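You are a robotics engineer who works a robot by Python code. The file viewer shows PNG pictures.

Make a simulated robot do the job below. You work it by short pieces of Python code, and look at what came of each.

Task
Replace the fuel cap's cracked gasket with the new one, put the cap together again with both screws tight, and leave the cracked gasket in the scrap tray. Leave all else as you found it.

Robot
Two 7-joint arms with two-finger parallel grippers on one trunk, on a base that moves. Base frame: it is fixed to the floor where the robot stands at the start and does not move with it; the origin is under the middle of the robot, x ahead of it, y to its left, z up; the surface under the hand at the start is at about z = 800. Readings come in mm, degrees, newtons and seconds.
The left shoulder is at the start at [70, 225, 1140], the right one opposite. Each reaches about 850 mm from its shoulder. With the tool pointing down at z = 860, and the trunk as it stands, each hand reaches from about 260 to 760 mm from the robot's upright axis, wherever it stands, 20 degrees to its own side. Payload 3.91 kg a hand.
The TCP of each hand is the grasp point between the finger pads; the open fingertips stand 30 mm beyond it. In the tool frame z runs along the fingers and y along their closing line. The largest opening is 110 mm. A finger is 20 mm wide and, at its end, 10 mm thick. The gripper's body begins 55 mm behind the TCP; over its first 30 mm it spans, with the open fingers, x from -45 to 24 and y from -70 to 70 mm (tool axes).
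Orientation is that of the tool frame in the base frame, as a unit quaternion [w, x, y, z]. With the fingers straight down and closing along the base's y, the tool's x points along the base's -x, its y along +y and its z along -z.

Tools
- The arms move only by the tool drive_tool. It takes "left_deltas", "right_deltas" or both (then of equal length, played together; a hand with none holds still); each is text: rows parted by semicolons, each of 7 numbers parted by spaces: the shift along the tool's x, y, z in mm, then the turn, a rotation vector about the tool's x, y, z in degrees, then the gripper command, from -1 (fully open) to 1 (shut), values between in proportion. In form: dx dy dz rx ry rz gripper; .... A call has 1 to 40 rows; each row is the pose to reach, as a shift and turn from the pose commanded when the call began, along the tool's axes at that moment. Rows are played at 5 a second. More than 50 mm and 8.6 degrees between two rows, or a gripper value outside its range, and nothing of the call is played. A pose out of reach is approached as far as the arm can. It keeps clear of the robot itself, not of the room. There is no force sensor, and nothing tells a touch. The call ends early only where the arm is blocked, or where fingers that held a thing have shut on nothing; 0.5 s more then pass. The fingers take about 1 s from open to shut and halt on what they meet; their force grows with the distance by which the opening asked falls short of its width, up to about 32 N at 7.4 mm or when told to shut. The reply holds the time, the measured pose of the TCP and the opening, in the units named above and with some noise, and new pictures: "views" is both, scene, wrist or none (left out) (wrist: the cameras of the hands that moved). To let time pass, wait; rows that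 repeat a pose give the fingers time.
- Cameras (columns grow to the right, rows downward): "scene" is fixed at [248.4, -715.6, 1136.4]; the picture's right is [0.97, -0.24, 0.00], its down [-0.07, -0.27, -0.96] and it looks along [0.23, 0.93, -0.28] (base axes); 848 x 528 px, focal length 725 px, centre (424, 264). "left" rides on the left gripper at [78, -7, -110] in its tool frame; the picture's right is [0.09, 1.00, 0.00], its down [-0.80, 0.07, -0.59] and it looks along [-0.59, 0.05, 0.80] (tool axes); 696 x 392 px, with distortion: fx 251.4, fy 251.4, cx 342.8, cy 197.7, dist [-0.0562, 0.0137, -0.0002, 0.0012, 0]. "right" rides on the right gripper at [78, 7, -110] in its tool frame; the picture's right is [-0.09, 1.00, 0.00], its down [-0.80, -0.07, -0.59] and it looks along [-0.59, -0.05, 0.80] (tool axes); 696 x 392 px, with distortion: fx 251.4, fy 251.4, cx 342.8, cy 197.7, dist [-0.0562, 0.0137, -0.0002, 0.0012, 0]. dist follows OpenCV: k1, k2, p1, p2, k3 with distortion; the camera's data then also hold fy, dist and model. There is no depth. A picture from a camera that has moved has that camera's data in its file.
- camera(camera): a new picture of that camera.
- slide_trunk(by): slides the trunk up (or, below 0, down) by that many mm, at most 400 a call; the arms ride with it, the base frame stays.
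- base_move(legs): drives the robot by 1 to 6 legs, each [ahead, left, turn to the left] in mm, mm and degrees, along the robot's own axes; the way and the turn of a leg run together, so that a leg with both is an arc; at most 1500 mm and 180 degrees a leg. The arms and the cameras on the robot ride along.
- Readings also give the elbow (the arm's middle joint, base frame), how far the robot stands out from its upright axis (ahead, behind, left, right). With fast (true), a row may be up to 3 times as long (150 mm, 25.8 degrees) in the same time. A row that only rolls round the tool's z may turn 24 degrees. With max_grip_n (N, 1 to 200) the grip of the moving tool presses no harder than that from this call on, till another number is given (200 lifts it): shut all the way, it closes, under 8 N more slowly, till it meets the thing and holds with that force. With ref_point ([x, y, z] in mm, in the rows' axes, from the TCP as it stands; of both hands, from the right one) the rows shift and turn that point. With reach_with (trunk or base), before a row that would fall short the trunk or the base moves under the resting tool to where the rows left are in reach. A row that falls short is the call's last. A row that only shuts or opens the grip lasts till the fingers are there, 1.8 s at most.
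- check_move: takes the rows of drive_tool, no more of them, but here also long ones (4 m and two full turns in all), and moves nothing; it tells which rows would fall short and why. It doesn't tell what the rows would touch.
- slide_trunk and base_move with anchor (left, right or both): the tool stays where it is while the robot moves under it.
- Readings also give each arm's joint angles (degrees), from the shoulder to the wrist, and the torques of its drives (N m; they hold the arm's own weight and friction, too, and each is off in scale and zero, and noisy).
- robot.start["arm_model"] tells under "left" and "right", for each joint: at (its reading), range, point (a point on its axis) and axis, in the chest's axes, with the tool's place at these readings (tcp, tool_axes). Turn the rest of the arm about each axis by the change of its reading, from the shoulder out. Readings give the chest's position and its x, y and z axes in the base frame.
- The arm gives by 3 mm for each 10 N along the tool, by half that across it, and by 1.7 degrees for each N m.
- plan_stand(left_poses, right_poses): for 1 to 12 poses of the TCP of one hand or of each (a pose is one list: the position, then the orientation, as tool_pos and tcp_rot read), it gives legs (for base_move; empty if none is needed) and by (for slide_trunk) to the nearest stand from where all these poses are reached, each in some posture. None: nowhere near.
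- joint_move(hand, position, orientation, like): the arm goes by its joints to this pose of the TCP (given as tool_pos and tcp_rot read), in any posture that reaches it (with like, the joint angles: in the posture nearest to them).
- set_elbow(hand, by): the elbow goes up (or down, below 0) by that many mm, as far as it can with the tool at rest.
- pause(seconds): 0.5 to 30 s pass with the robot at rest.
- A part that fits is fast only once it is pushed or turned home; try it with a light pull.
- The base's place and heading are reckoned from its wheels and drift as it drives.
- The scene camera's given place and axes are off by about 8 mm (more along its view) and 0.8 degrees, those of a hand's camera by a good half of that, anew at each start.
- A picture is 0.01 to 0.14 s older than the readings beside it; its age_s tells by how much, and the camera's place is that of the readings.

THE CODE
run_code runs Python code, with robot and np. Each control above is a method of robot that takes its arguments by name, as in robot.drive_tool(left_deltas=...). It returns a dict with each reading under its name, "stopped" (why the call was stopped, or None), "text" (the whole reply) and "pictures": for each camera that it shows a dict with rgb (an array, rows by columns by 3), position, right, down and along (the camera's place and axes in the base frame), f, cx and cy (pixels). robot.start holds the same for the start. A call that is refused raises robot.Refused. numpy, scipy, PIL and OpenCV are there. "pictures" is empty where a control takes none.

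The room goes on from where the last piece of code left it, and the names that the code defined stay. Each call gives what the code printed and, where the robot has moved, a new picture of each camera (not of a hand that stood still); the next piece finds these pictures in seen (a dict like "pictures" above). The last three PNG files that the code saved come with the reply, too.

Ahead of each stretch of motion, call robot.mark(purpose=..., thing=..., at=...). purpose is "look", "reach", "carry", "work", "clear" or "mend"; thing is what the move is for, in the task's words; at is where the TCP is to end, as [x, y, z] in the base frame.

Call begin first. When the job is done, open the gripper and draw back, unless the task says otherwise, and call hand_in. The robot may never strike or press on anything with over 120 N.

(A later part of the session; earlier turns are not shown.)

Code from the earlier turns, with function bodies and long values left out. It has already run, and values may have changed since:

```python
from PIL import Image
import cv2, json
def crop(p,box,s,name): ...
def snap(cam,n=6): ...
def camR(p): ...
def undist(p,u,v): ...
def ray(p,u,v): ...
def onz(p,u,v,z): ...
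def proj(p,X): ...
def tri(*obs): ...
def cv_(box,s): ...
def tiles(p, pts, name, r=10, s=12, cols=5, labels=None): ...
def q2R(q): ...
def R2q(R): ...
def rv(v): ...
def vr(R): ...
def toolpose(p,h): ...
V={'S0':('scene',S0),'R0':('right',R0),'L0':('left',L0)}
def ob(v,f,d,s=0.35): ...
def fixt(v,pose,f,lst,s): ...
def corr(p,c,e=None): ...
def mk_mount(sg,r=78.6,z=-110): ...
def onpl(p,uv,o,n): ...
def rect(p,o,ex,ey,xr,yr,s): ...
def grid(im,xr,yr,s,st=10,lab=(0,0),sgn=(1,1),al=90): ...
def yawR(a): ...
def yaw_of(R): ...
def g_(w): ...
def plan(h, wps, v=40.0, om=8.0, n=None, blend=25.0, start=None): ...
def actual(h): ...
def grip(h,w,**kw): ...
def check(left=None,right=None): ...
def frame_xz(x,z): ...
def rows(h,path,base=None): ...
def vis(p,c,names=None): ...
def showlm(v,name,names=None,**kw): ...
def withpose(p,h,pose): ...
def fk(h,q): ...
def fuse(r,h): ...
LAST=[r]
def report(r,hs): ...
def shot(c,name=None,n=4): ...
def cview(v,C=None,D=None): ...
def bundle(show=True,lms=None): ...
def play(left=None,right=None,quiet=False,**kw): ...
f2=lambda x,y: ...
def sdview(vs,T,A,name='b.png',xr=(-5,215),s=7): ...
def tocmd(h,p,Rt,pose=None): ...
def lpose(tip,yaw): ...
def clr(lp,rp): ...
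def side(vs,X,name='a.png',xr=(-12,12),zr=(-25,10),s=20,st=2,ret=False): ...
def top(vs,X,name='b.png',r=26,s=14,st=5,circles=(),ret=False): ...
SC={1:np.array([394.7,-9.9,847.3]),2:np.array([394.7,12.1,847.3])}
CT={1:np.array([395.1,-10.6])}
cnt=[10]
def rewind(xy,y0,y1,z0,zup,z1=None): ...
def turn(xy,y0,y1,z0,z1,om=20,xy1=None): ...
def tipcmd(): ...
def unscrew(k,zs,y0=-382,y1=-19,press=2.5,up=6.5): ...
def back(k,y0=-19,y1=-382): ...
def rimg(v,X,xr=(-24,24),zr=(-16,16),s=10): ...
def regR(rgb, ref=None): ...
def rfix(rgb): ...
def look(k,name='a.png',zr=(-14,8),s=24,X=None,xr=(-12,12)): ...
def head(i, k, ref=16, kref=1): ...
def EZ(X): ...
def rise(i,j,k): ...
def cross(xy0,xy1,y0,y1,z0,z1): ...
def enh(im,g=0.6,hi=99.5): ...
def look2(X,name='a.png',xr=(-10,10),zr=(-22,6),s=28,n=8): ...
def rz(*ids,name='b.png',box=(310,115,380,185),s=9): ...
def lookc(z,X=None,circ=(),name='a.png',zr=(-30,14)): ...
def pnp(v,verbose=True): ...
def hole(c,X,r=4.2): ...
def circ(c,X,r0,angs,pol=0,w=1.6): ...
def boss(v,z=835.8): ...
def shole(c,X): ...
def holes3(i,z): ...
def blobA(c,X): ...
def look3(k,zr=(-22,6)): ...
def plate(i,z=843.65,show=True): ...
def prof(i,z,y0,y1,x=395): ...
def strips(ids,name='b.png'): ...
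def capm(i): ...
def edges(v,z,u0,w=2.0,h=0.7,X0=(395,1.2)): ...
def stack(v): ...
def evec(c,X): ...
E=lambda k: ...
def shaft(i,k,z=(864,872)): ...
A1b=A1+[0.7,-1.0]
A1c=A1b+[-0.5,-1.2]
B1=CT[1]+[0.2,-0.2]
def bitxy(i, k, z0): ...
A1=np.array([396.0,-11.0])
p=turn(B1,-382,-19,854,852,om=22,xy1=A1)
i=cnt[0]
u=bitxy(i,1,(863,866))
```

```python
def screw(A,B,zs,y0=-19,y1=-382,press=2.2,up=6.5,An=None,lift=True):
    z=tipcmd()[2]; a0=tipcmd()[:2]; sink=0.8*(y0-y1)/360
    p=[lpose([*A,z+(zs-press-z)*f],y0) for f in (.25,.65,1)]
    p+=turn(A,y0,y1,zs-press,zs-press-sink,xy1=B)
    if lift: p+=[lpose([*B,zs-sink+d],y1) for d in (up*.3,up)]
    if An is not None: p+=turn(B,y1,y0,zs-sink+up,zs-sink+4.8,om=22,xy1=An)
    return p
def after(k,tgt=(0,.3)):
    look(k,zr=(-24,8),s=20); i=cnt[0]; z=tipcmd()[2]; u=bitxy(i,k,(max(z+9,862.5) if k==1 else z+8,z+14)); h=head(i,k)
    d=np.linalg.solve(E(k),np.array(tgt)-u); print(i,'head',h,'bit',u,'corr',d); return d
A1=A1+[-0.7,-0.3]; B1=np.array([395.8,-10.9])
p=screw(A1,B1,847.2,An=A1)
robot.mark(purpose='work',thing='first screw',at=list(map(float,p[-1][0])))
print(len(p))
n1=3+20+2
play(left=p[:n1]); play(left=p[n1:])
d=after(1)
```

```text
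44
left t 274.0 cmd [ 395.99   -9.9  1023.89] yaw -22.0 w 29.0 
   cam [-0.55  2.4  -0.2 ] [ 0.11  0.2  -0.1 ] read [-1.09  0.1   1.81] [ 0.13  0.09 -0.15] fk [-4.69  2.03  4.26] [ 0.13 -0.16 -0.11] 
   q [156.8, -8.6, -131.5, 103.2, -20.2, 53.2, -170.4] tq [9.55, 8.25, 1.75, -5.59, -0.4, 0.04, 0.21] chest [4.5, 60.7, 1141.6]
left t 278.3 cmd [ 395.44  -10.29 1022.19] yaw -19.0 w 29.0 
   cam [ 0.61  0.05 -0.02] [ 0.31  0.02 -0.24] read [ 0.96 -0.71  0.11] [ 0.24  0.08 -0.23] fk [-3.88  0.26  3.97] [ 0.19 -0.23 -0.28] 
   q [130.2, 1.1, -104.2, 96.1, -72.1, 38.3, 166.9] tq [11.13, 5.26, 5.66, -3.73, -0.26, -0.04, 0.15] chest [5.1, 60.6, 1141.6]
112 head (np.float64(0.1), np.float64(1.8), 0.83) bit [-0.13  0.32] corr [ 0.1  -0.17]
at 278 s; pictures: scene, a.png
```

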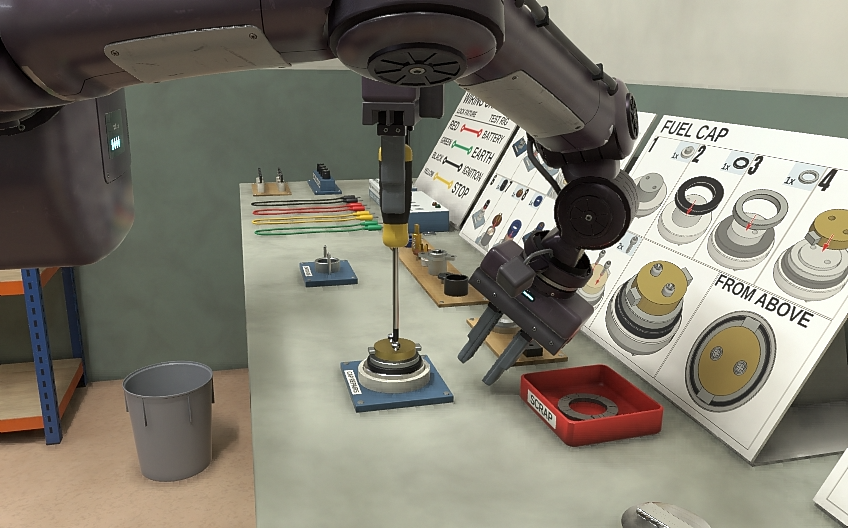

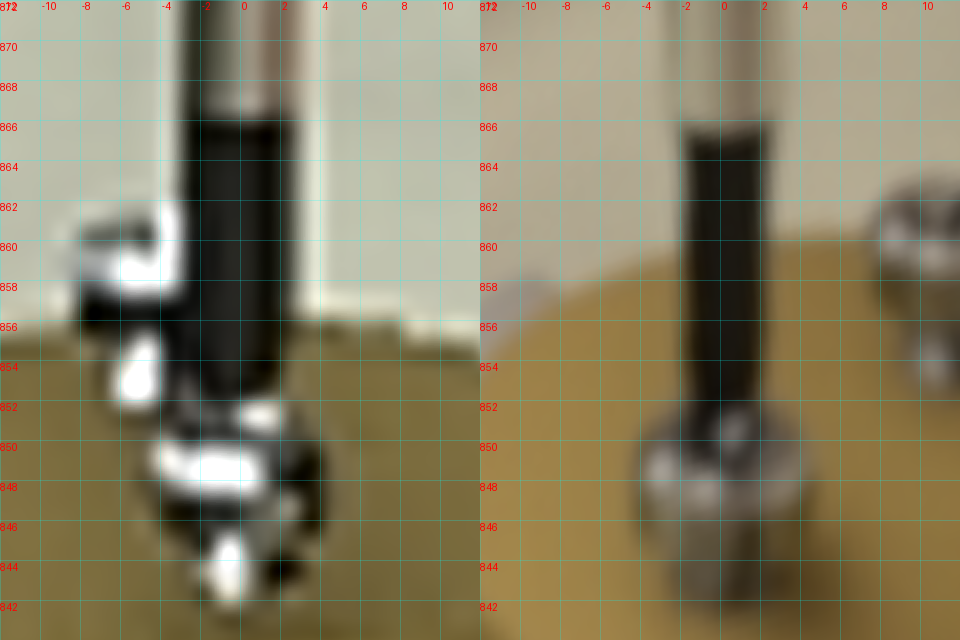

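```python
p=screw(A1,B1,846.4,An=A1)
robot.mark(purpose='work',thing='first screw',at=list(map(float,p[-1][0])))
play(left=p[:n1]); play(left=p[n1:])
d=after(1,(-.2,.2))
```

```text
left t 283.7 cmd [ 395.99   -9.9  1023.09] yaw -22.0 w 29.0 
   cam [-0.56  2.71 -0.4 ] [0.08 0.05 0.18] read [-1.09  2.   -0.29] [0.  0.  0.1] fk [-5.07  1.83  3.4 ] [ 0.02 -0.24  0.07] 
   q [156.7, -8.6, -131.5, 103.4, -20.1, 52.8, -170.1] tq [8.81, 8.98, 1.58, -5.74, -0.2, -0.16, 0.14] chest [4.4, 60.6, 1141.5]
left t 287.8 cmd [ 395.44  -10.29 1021.39] yaw -19.0 w 29.0 
   cam [-2.03  3.17  1.04] [ 0.11 -0.21  0.13] read [-0.74  2.09  0.31] [-0.02 -0.11 -0.  ] fk [-5.48  1.66  4.35] [ 0.   -0.43  0.05] 
   q [130.2, 1.6, -104.1, 96.9, -71.8, 37.9, 167.7] tq [11.03, 6.01, 5.81, -3.89, -0.26, -0.1, 0.13] chest [4.6, 60.6, 1141.7]
113 head (np.float64(0.2), np.float64(1.0), 0.95) bit [-0.79  0.66] corr [ 0.33 -1.29]
at 288 s; pictures: scene, a.png
```

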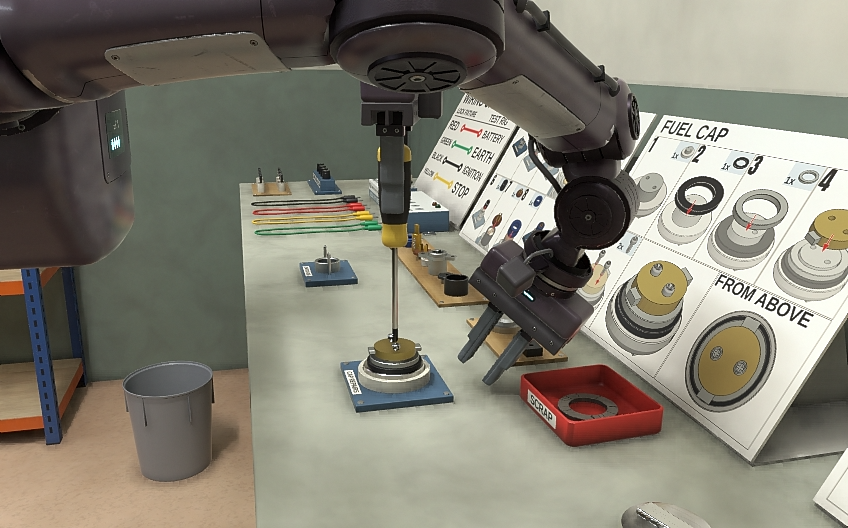

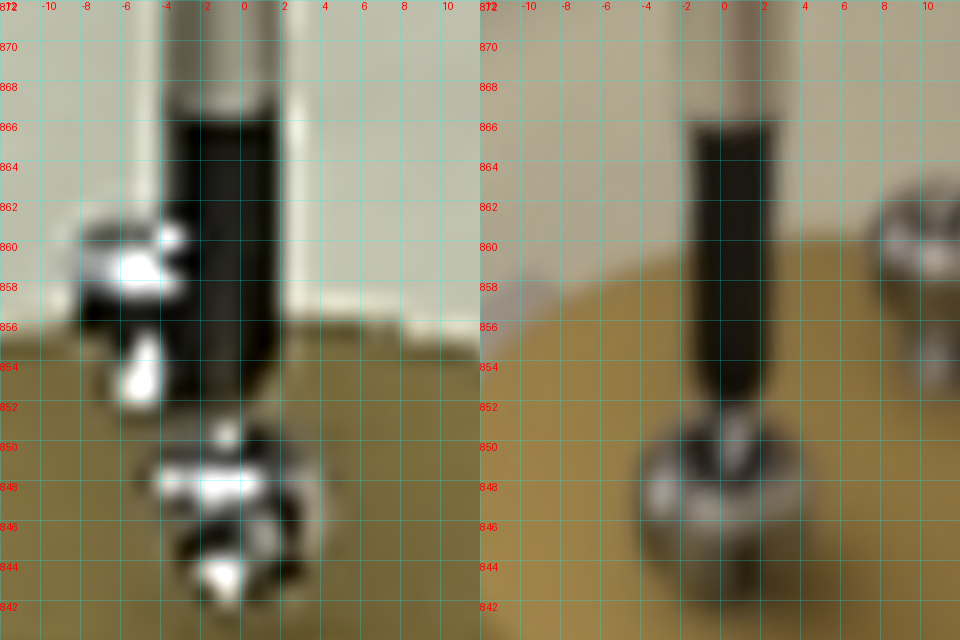

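```python
p=screw(A1+[0.3,-0.8],B1,845.6,lift=False)+[lpose([*B1,z],-382) for z in (847,852,855.5)]
robot.mark(purpose='work',thing='first screw',at=list(map(float,p[-1][0])))
play(left=p)
A2=np.array([395.3,11.0]); B2=np.array([395.6,11.4])
p=cross(B1,A2,-382,-16,856,853)
robot.mark(purpose='reach',thing='second screw with the screwdriver',at=list(map(float,p[-1][0])))
play(left=p)
d=after(2,(-.3,-.2)); print(head(cnt[0],1))
```

```text
left t 293.3 cmd [ 395.99   -9.9  1026.5 ] yaw -22.0 w 29.0 
   cam [-1.75  2.22  1.07] [ 0.16 -0.03  0.3 ] read [-1.79  0.4   2.4 ] [ 0.23 -0.04  0.32] fk [-4.91  1.35  4.88] [ 0.18 -0.33  0.34] 
   q [157.3, -8.6, -131.4, 103.1, -20.1, 53.6, -169.8] tq [8.79, 8.39, 1.7, -5.72, -0.36, 0.03, 0.17] chest [4.6, 60.6, 1141.4]
left t 297.9 cmd [ 395.38   12.02 1024.  ] yaw -16.0 w 29.0 
   cam [-1.49  1.85  0.08] [0.14 0.06 0.22] read [-1.48  0.48 -0.1 ] [0.02 0.11 0.13] fk [-5.25  0.98  4.28] [ 0.15 -0.22  0.09] 
   q [129.2, 5.6, -102.8, 99.8, -74.4, 36.7, 169.1] tq [11.46, 3.95, 5.95, -3.28, -0.38, 0.04, 0.18] chest [4.9, 60.9, 1141.6]
114 head (np.float64(0.1), np.float64(3.4), 0.68) bit [-0.63 -0.  ] corr [ 0.19 -0.72]
(np.float64(0.2), np.float64(0.4), 0.89)
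at 298 s; pictures: scene, left, a.png
```

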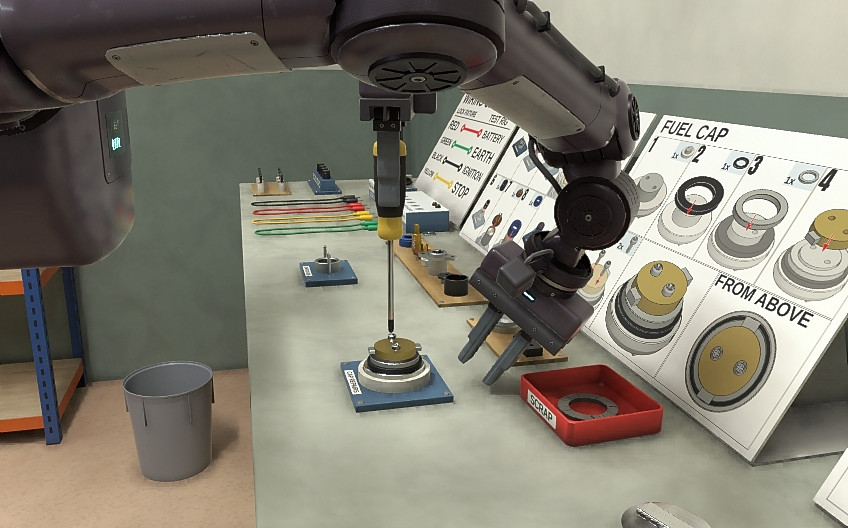

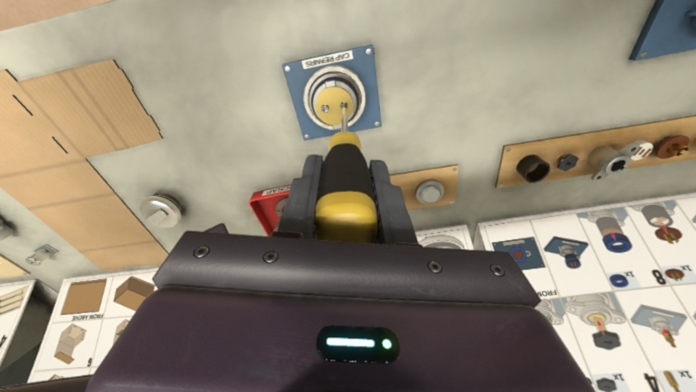

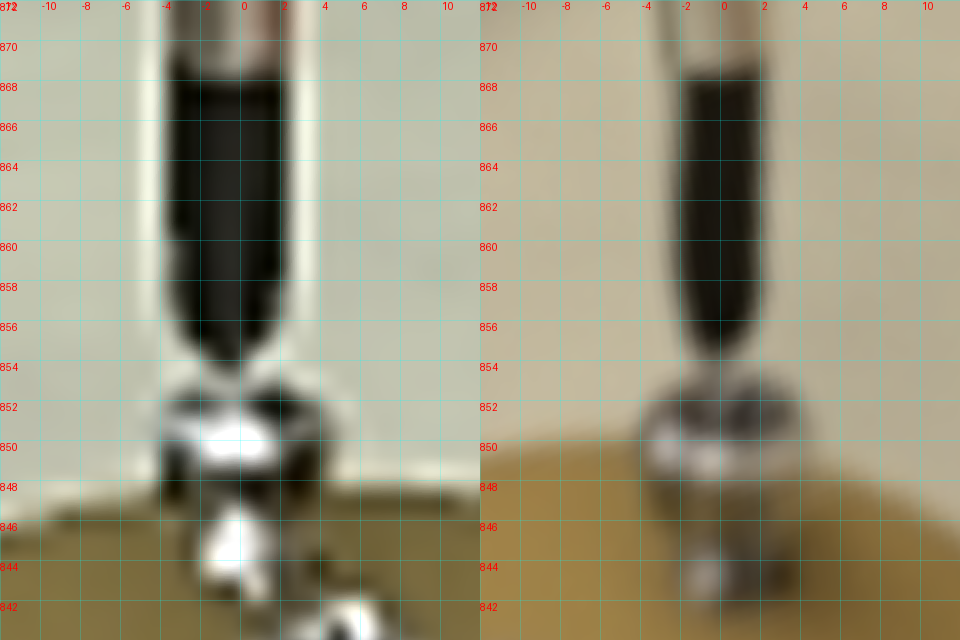

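```python
p=screw(A2+[0.7,-0.5],B2,848.1,y0=-16,y1=-378,An=A2+[0.3,-0.2])
robot.mark(purpose='work',thing='second screw',at=list(map(float,p[-1][0])))
play(left=p[:n1]); play(left=p[n1:])
d=after(2,(.2,.3)); print(head(cnt[0],1))
```

```text
left t 303.2 cmd [ 395.72   12.41 1024.8 ] yaw -18.0 w 29.0 
   cam [-0.91  2.14 -0.96] [-0.16 -0.22  0.03] read [-0.52  2.49 -0.9 ] [-0.15 -0.21  0.05] fk [-5.59  2.1   2.96] [-0.11 -0.39  0.04] 
   q [157.5, -5.1, -132.2, 107.0, -21.8, 51.5, -168.7] tq [8.8, 7.72, 1.74, -5.76, -0.35, -0.04, 0.2] chest [4.4, 60.6, 1141.7]
left t 307.4 cmd [ 395.68   11.82 1023.1 ] yaw -16.0 w 29.0 
   cam [-0.42  2.32  0.62] [0.2  0.18 0.19] read [0.22 1.28 0.1 ] [0.26 0.2  0.13] fk [-3.5   0.78  0.86] [ 0.21 -0.06  0.18] 
   q [130.0, 5.3, -104.2, 99.8, -72.8, 37.4, 169.5] tq [11.13, 4.98, 6.3, -3.1, -0.36, -0.14, 0.18] chest [5.4, 60.4, 1139.7]
115 head (np.float64(0.1), np.float64(2.6), 0.74) bit [-0.26  0.8 ] corr [ 0.2  -1.35]
(np.float64(0.2), np.float64(0.5), 0.9)
at 307 s; pictures: scene, a.png
```

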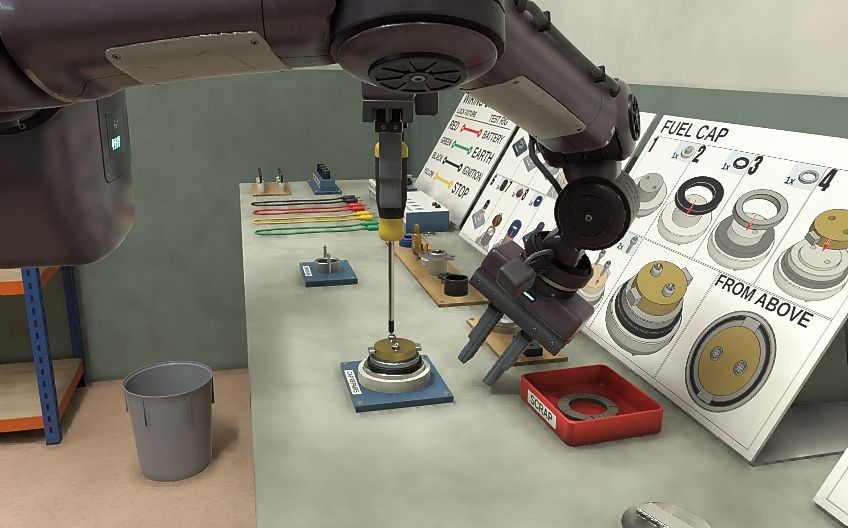

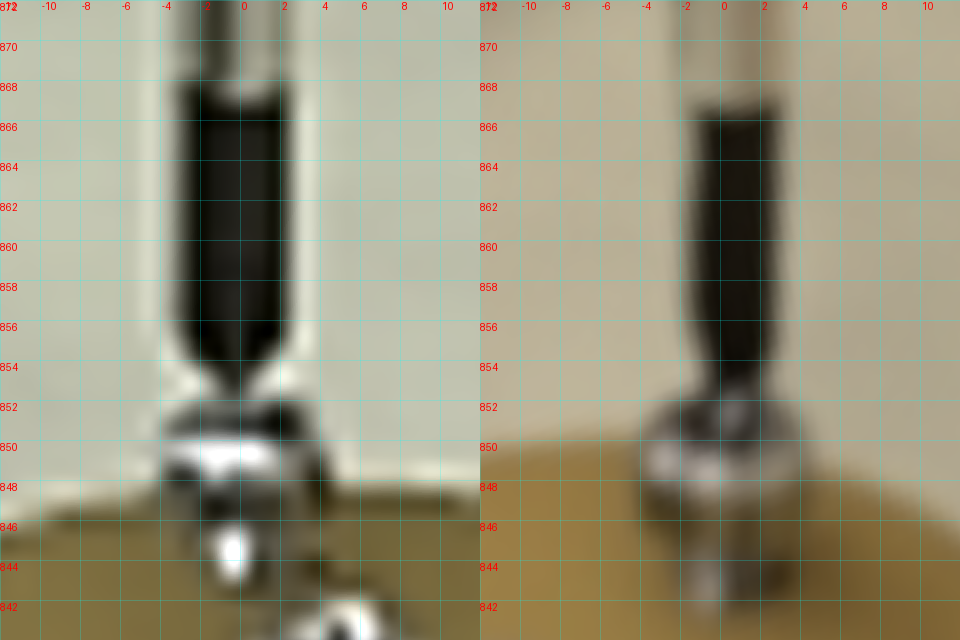

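```python
A2=np.array([395.7,10.4])
p=screw(tipcmd()[:2]+0.6*d,B2,847.2,y0=-16,y1=-378,An=A2)
robot.mark(purpose='work',thing='second screw',at=list(map(float,p[-1][0])))
play(left=p[:n1]); play(left=p[n1:])
d=after(2,(.2,.3)); print(head(cnt[0],1))
```

```text
left t 312.8 cmd [ 395.72   12.41 1023.9 ] yaw -18.0 w 29.1 
   cam [-0.93  3.04  0.75] [-0.09 -0.16  0.  ] read [-1.32  1.49  1.5 ] [-0.26 -0.19 -0.06] fk [-4.57  2.45  3.38] [-0.24 -0.44 -0.08] 
   q [156.9, -4.5, -131.4, 106.8, -23.5, 51.4, -169.7] tq [9.17, 8.31, 1.63, -5.67, -0.26, 0.0, 0.15] chest [5.0, 61.4, 1139.9]
left t 317.0 cmd [ 395.78   11.42 1022.2 ] yaw -16.0 w 29.1 
   cam [-1.63 -0.1   0.65] [ 0.11  0.24 -0.15] read [-0.08  0.28  0.2 ] [ 0.15  0.21 -0.21] fk [-4.31  0.29  2.88] [ 0.15 -0.05 -0.23] 
   q [129.3, 5.3, -103.4, 99.6, -73.7, 36.9, 168.9] tq [11.69, 4.28, 6.34, -3.58, -0.39, 0.08, 0.24] chest [5.4, 60.6, 1140.7]
116 head (np.float64(0.2), np.float64(1.8), 0.74) bit [0. 0.] corr [0.24 0.18]
(np.float64(0.2), np.float64(0.4), 0.93)
at 317 s; pictures: scene, a.png
```

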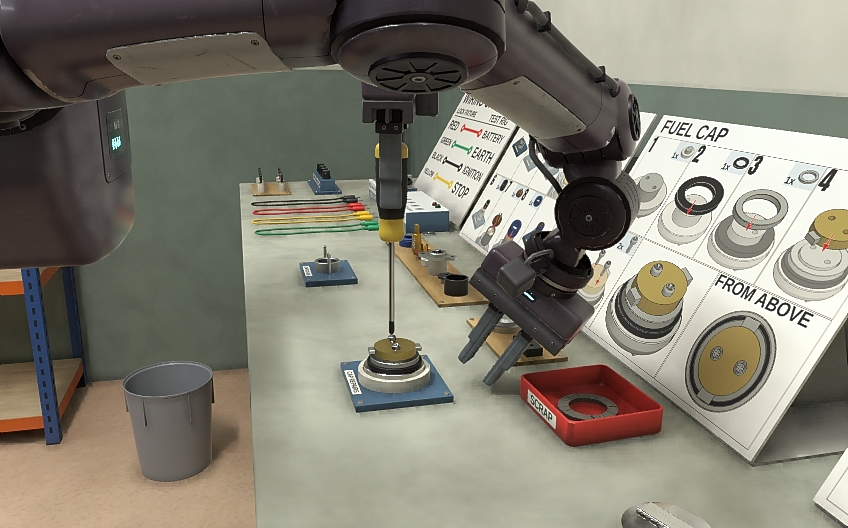

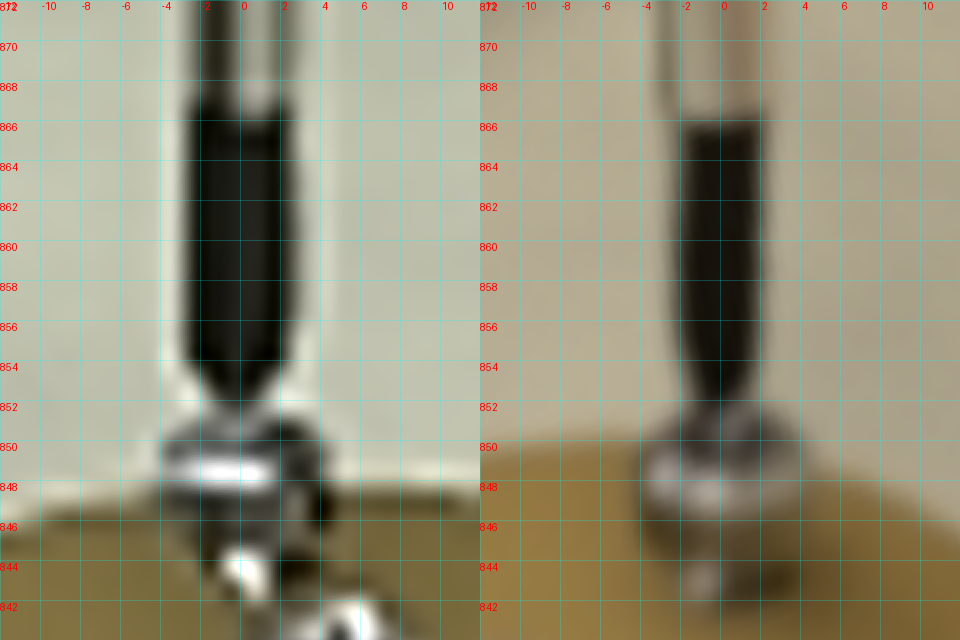

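```python
p=screw(tipcmd()[:2]+0.6*d,B2,846.4,y0=-16,y1=-378,An=A2)
robot.mark(purpose='work',thing='second screw',at=list(map(float,p[-1][0])))
play(left=p[:n1]); play(left=p[n1:])
d=after(2,(.2,.3)); print(head(cnt[0],1))
print([ (j,head(j,2)[1]) for j in (9,23,24,25,26,27,28,29,30,31)])
```

```text
left t 322.4 cmd [ 395.72   12.41 1023.1 ] yaw -18.0 w 29.1 
   cam [-2.26  1.24  1.52] [-0.   -0.09  0.03] read [-1.72  1.19  1.7 ] [-0.02 -0.11 -0.06] fk [-6.24  0.45  3.16] [-0.07 -0.35  0.02] 
   q [155.7, -3.9, -130.1, 106.7, -26.2, 51.0, -170.8] tq [9.23, 8.01, 2.38, -5.13, -0.31, -0.03, 0.21] chest [4.4, 59.7, 1140.5]
left t 326.8 cmd [ 395.78   11.42 1021.4 ] yaw -16.0 w 29.1 
   cam [-1.28  2.3   0.31] [ 0.07 -0.16  0.13] read [-1.08  1.18  0.9 ] [ 0.08 -0.24  0.02] fk [-4.64  1.45  3.2 ] [ 0.11 -0.47  0.05] 
   q [129.0, 5.6, -103.1, 100.1, -73.9, 36.1, 169.4] tq [11.25, 5.17, 6.44, -3.4, -0.23, -0.11, 0.2] chest [5.2, 60.8, 1141.4]
117 head (np.float64(0.2), np.float64(0.9), 0.85) bit [-0.03  0.82] corr [ 0.02 -1.08]
(np.float64(0.1), np.float64(0.4), 0.88)
[(9, np.float64(-0.3)), (23, np.float64(-0.3)), (24, np.float64(-0.4)), (25, np.float64(0.1)), (26, np.float64(0.9)), (27, np.float64(1.7)), (28, np.float64(2.5)), (29, np.float64(3.3)), (30, np.float64(3.5)), (31, np.float64(3.5))]
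at 327 s; pictures: scene, a.png
```

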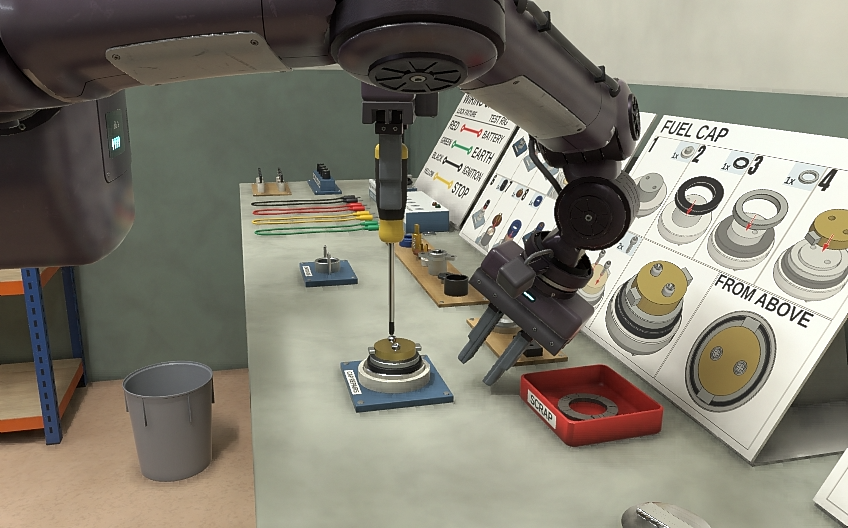

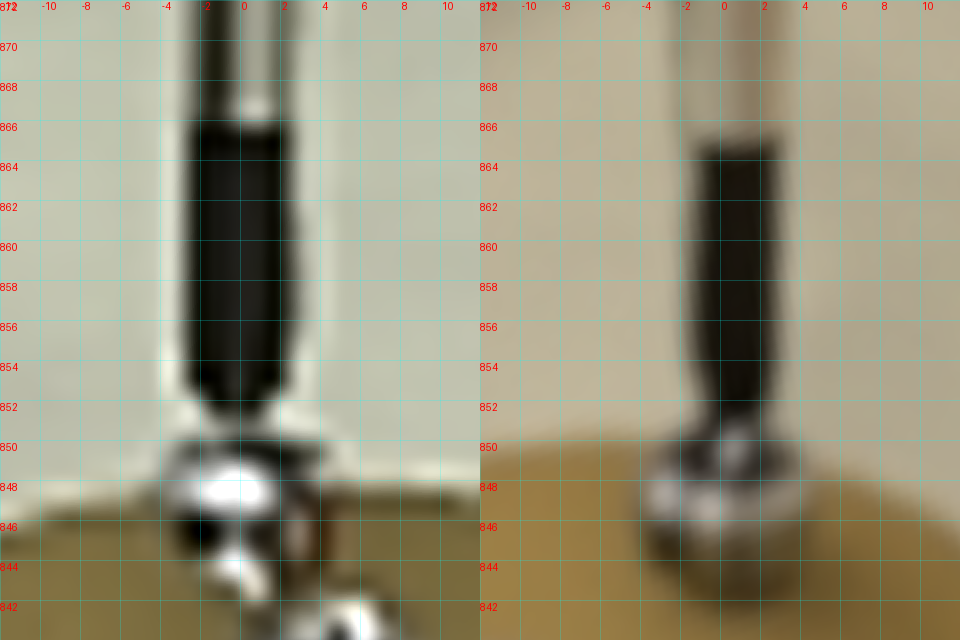

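```python
p=screw(tipcmd()[:2]+0.6*d,B2,845.6,y0=-16,y1=-378,An=A2)
robot.mark(purpose='work',thing='second screw',at=list(map(float,p[-1][0])))
play(left=p[:n1-2])
r=robot.camera(camera='scene'); print([k for k in r])
print(r['text'][:600])
play(left=p[n1-2:])
d=after(2,(.2,.3)); print(head(cnt[0],1))
```

```text
left t 331.8 cmd [ 395.72   12.41 1013.6 ] yaw -18.0 w 29.1 
   cam [-0.88  0.71  3.69] [ 0.03 -0.22  0.11] read [-0.12  0.79  3.7 ] [ 0.08 -0.24  0.05] fk [-4.89  0.67  5.56] [ 0.01 -0.47  0.1 ] 
   q [155.9, -5.4, -131.7, 106.7, -23.3, 50.3, -169.3] tq [7.46, 5.66, 1.8, -3.9, -0.47, 0.09, 0.23] chest [3.6, 60.9, 1141.0]
['stopped', 'text', 'taken', 'pictures']
taken
left t 336.5 cmd [ 395.78   11.42 1020.6 ] yaw -16.0 w 29.1 
   cam [-0.27  2.9   1.44] [ 0.06 -0.18 -0.  ] read [-0.68  1.18  1.7 ] [ 0.08 -0.24 -0.1 ] fk [-4.14  2.29  3.39] [ 0.1  -0.41 -0.13] 
   q [130.1, 5.6, -104.1, 100.4, -72.6, 37.0, 169.6] tq [11.21, 4.37, 5.87, -3.59, -0.33, 0.02, 0.21] chest [5.6, 60.8, 1139.8]
118 head (np.float64(0.1), np.float64(0.2), 0.82) bit [-0.07  1.03] corr [-0.01 -1.42]
(np.float64(0.1), np.float64(0.4), 0.89)
at 336 s; pictures: scene, a.png
```

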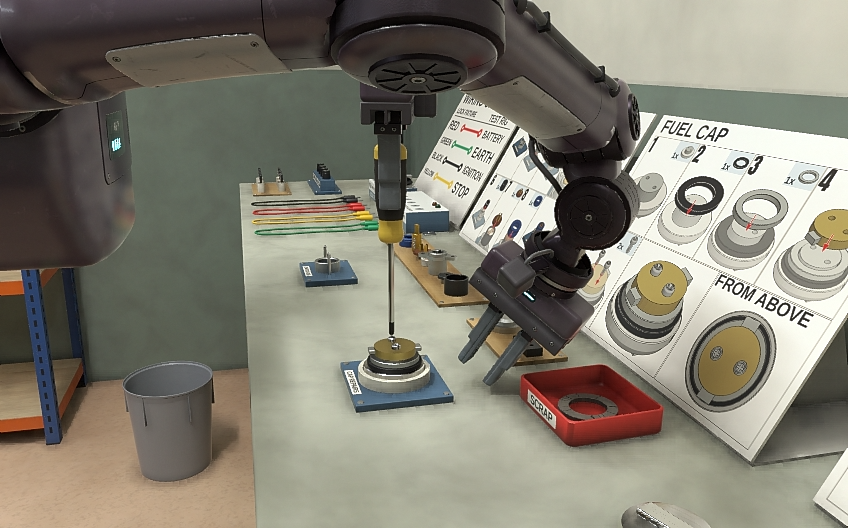

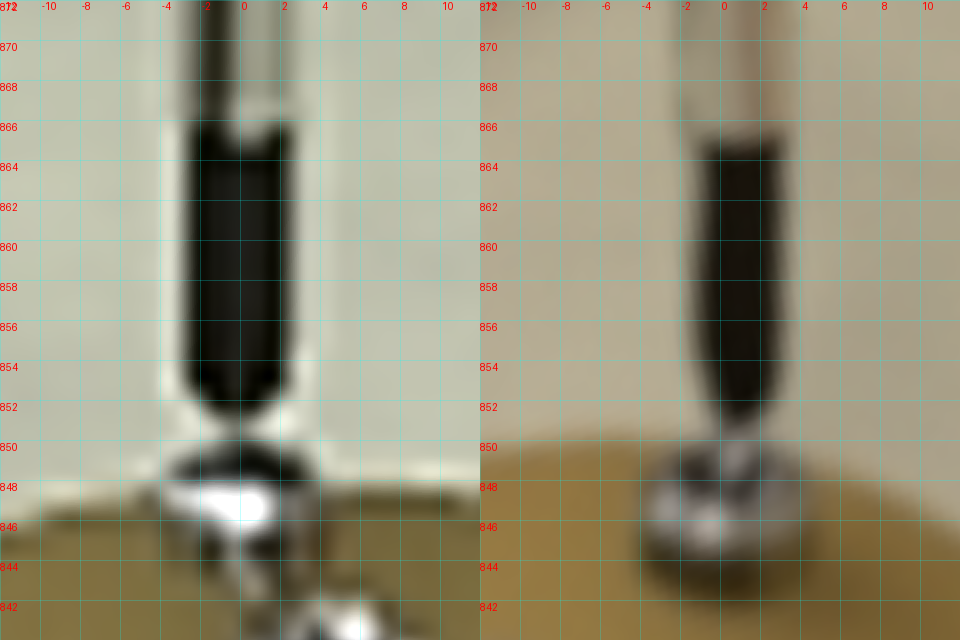

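```python
A=tipcmd()[:2]+0.6*d
def xyat(y,A,B,y0=-16): return A+(B-A)*min(1,3*(y0-y)/362)
p=screw(A,B2,844.8,y0=-16,y1=-236,press=3.0,lift=False)
robot.mark(purpose='work',thing='second screw',at=list(map(float,p[-1][0])))
play(left=p)
def watch(k):
    im=look(k,zr=(-20,12),s=18,name=None,xr=(-14,14)); i=cnt[0]; shot('left','L%d'%i,3); print(i,'head',head(i,k),'tq7',LAST[0]['left_torques'][-1] if 'left_torques' in LAST[0] else '')
    Image.fromarray(im).save('a.png')
    Image.fromarray(np.hstack([cv2.resize(V['R%d'%i][1]['rgb'][0:150,380:530],None,fx=4,fy=4,interpolation=cv2.INTER_CUBIC),cv2.resize(V['L%d'%i][1]['rgb'][50:250,270:420],None,fx=3,fy=3,interpolation=cv2.INTER_CUBIC)])).save('b.png')
watch(2)
```

```text
left t 340.2 cmd [ 394.88   10.67 1012.31] yaw 124.0 w 29.1 
   cam [-1.    2.17  4.05] [0.24 0.   0.23] read [-0.98  1.03  3.79] [0.31 0.09 0.15] fk [-5.16  1.26  5.89] [ 0.4  -0.13  0.12] 
   q [150.6, -2.3, -125.9, 105.4, -35.7, 49.1, -33.4] tq [7.09, 5.06, 2.59, -3.0, 0.27, -0.34, 0.11] chest [3.5, 60.4, 1139.8]
119 head (np.float64(0.2), np.float64(-0.3), 0.68) tq7
at 340 s; pictures: scene, left, a.png, b.png
```

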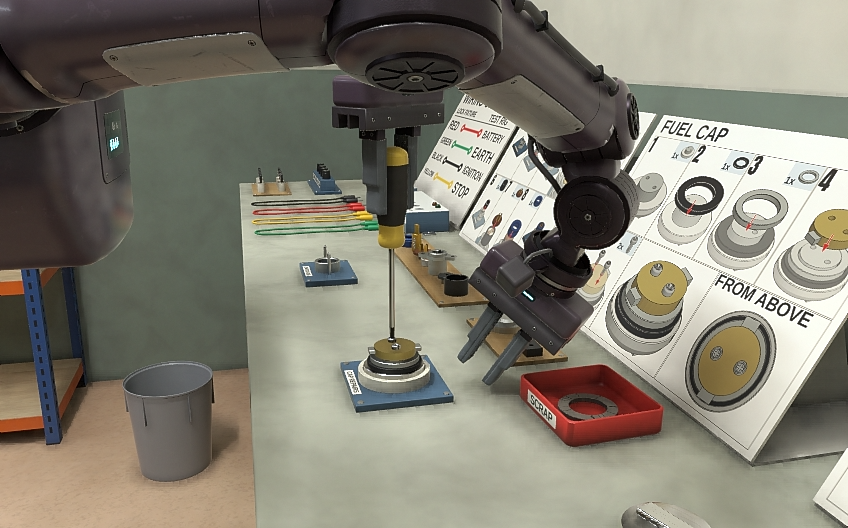

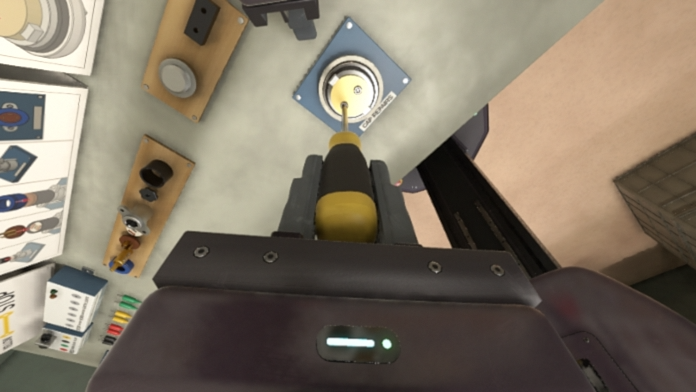

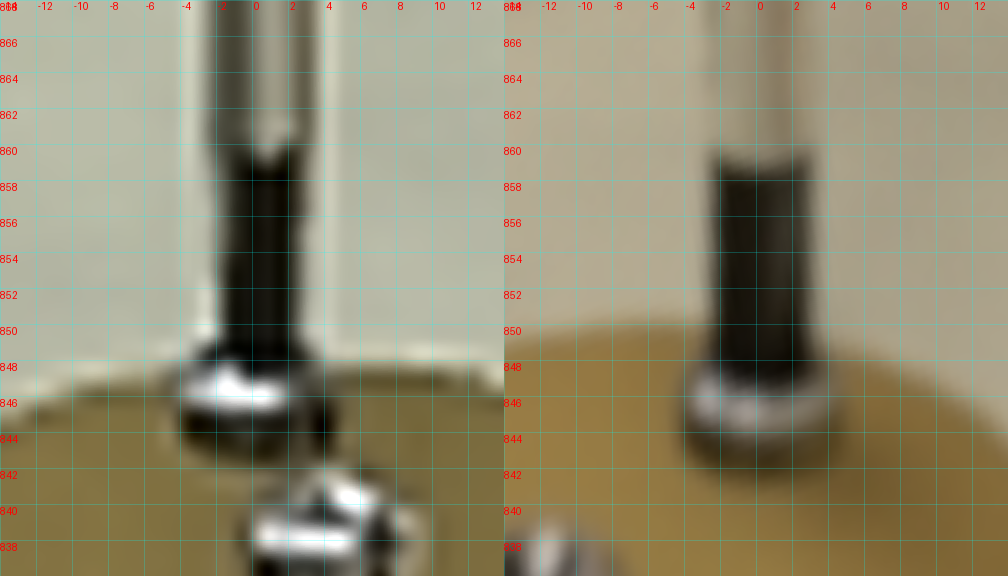

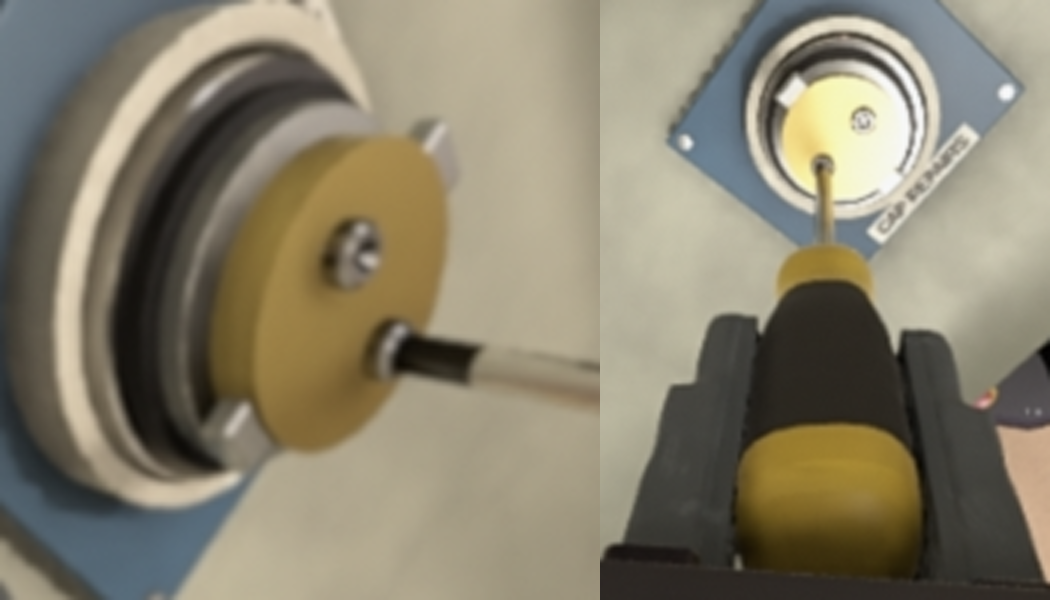

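```python
print([k for k in LAST[0]])
YAW=[-236]
def more(B,dy,z,om=14):
    z0=tipcmd()[2]; p=turn(tipcmd()[:2],YAW[0],YAW[0]-dy,z0,z,om=om,xy1=B); play(left=p); YAW[0]-=dy; print('yaw',YAW[0])
more(B2,45,841.0); watch(2)
```

```text
['stopped', 'text', 'time', 'left_tool_pos', 'left_tcp_rot', 'left_width', 'left_joint angles', 'left_joint torques', 'left_elbow', 'right_tool_pos', 'right_tcp_rot', 'right_width', 'right_joint angles', 'right_joint torques', 'right_elbow', "left joints allow a turn about the tool's z of", 'trunk travel left (down, up)', 'robot x, y, heading', 'stands out', 'chest position', 'chest axes', 'pictures']
left t 341.4 cmd [ 394.58   11.39 1012.  ] yaw 79.0 w 29.1 
   cam [-1.    3.08  4.79] [ 0.06 -0.04  0.59] read [0.12 1.71 4.6 ] [ 0.23 -0.1   0.61] fk [-3.92  2.44  6.1 ] [ 0.18 -0.23  0.57] 
   q [150.3, -2.0, -125.8, 105.5, -36.0, 48.7, -78.2] tq [7.18, 3.71, 1.89, -2.64, 0.11, -0.51, 0.12] chest [3.7, 61.8, 1140.3]
yaw -281
120 head (np.float64(0.2), np.float64(-0.4), 0.65) tq7
at 341 s; pictures: scene, left, a.png, b.png
```

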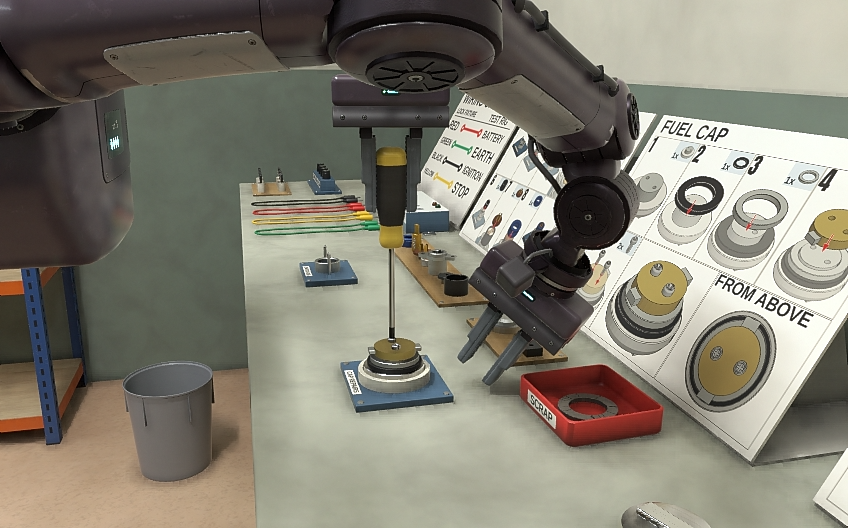

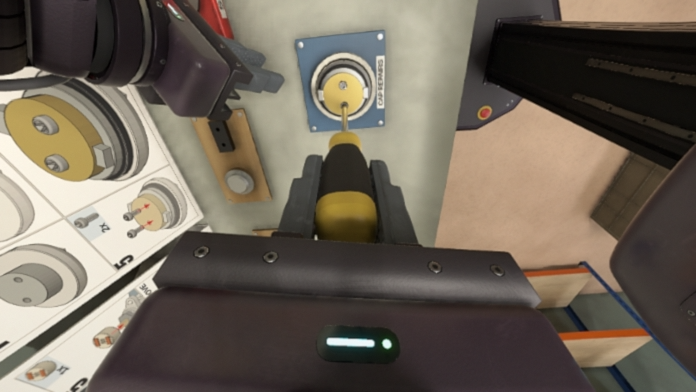

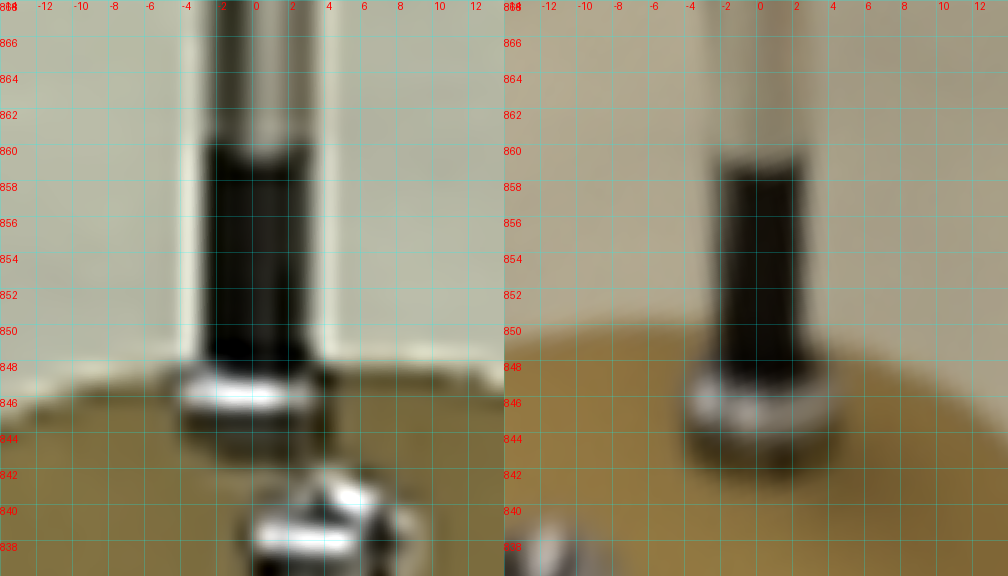

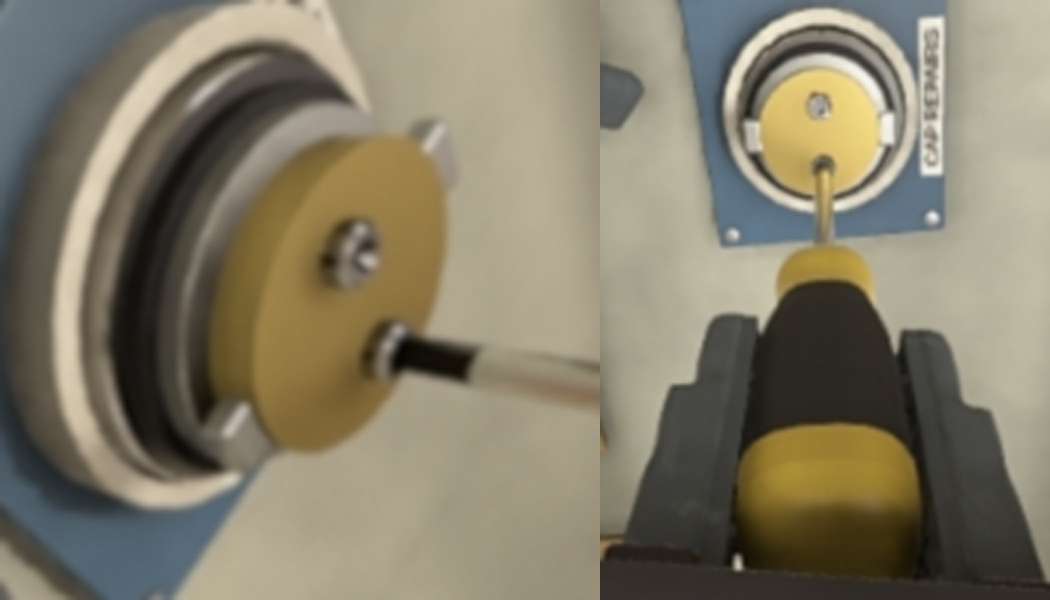

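```python
more(B2,45,840.9); watch(2)
```

```text
left t 342.8 cmd [ 394.87   12.12 1011.9 ] yaw 34.0 w 29.1 
   cam [0.57 1.67 5.26] [ 0.13 -0.04  0.25] read [0.33 0.98 4.6 ] [0.  0.  0.3] fk [-3.59  1.69  6.59] [ 0.17 -0.36  0.26] 
   q [149.8, -1.6, -125.2, 105.4, -37.3, 48.4, -124.2] tq [6.4, 3.69, 1.32, -2.65, -0.1, -0.09, 0.15] chest [3.8, 61.4, 1140.1]
yaw -326
121 head (np.float64(0.2), np.float64(-0.5), 0.68) tq7
at 343 s; pictures: scene, left, a.png, b.png
```

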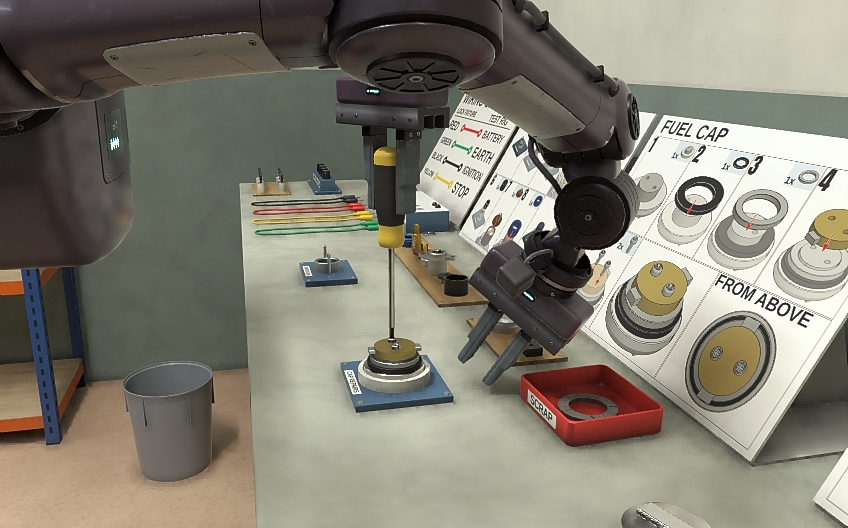

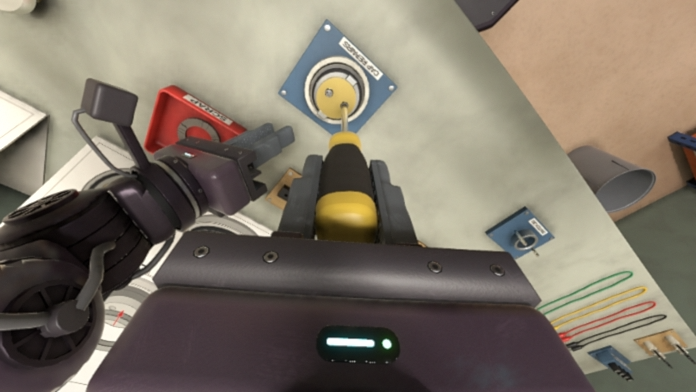

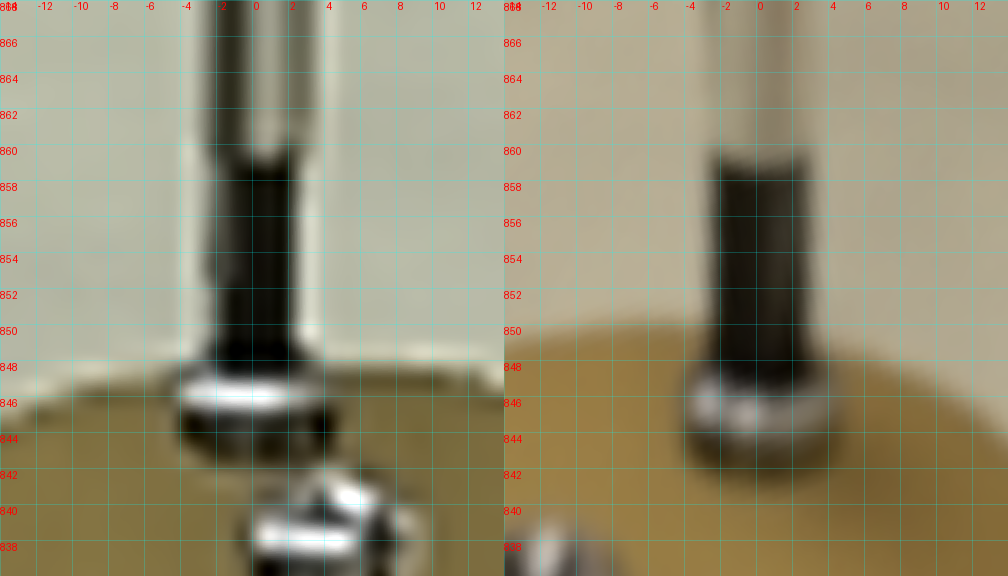

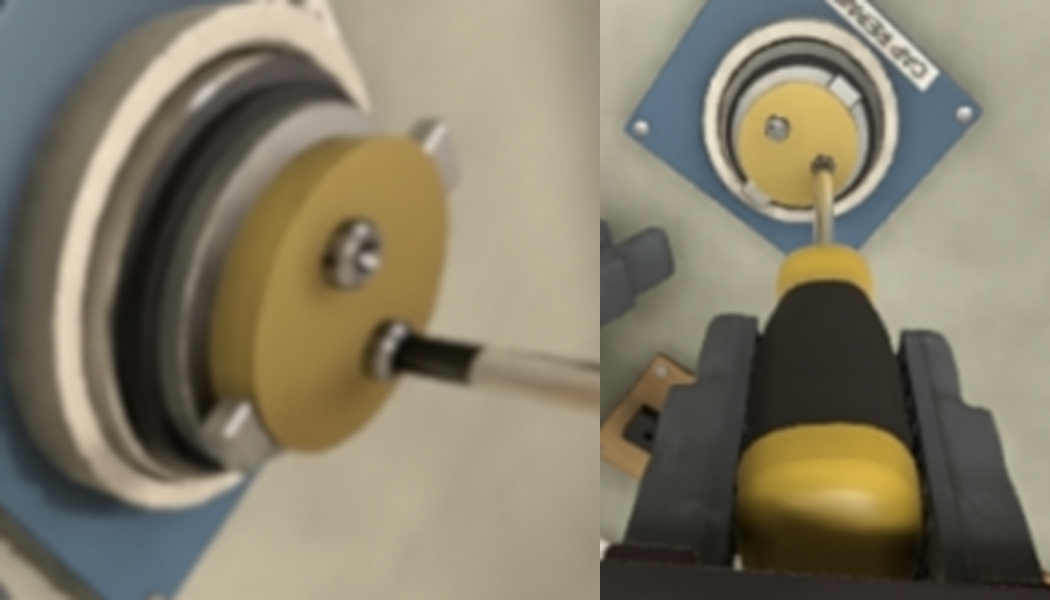

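```python
more(B2,45,840.8); watch(2)
```

```text
left t 344.2 cmd [ 395.59   12.42 1011.8 ] yaw -11.0 w 29.1 
   cam [-0.97  1.02  3.57] [-0.19  0.12  0.53] read [0.91 0.58 5.4 ] [-0.33  0.15  0.56] fk [-3.13  1.14  6.78] [-0.27 -0.16  0.49] 
   q [154.9, -4.7, -131.1, 106.3, -24.9, 50.3, -163.0] tq [7.1, 5.85, 1.25, -2.88, -0.16, -0.24, 0.08] chest [3.9, 61.4, 1140.1]
yaw -371
122 head (np.float64(0.3), np.float64(-0.6), 0.66) tq7
at 344 s; pictures: scene, left, a.png, b.png
```

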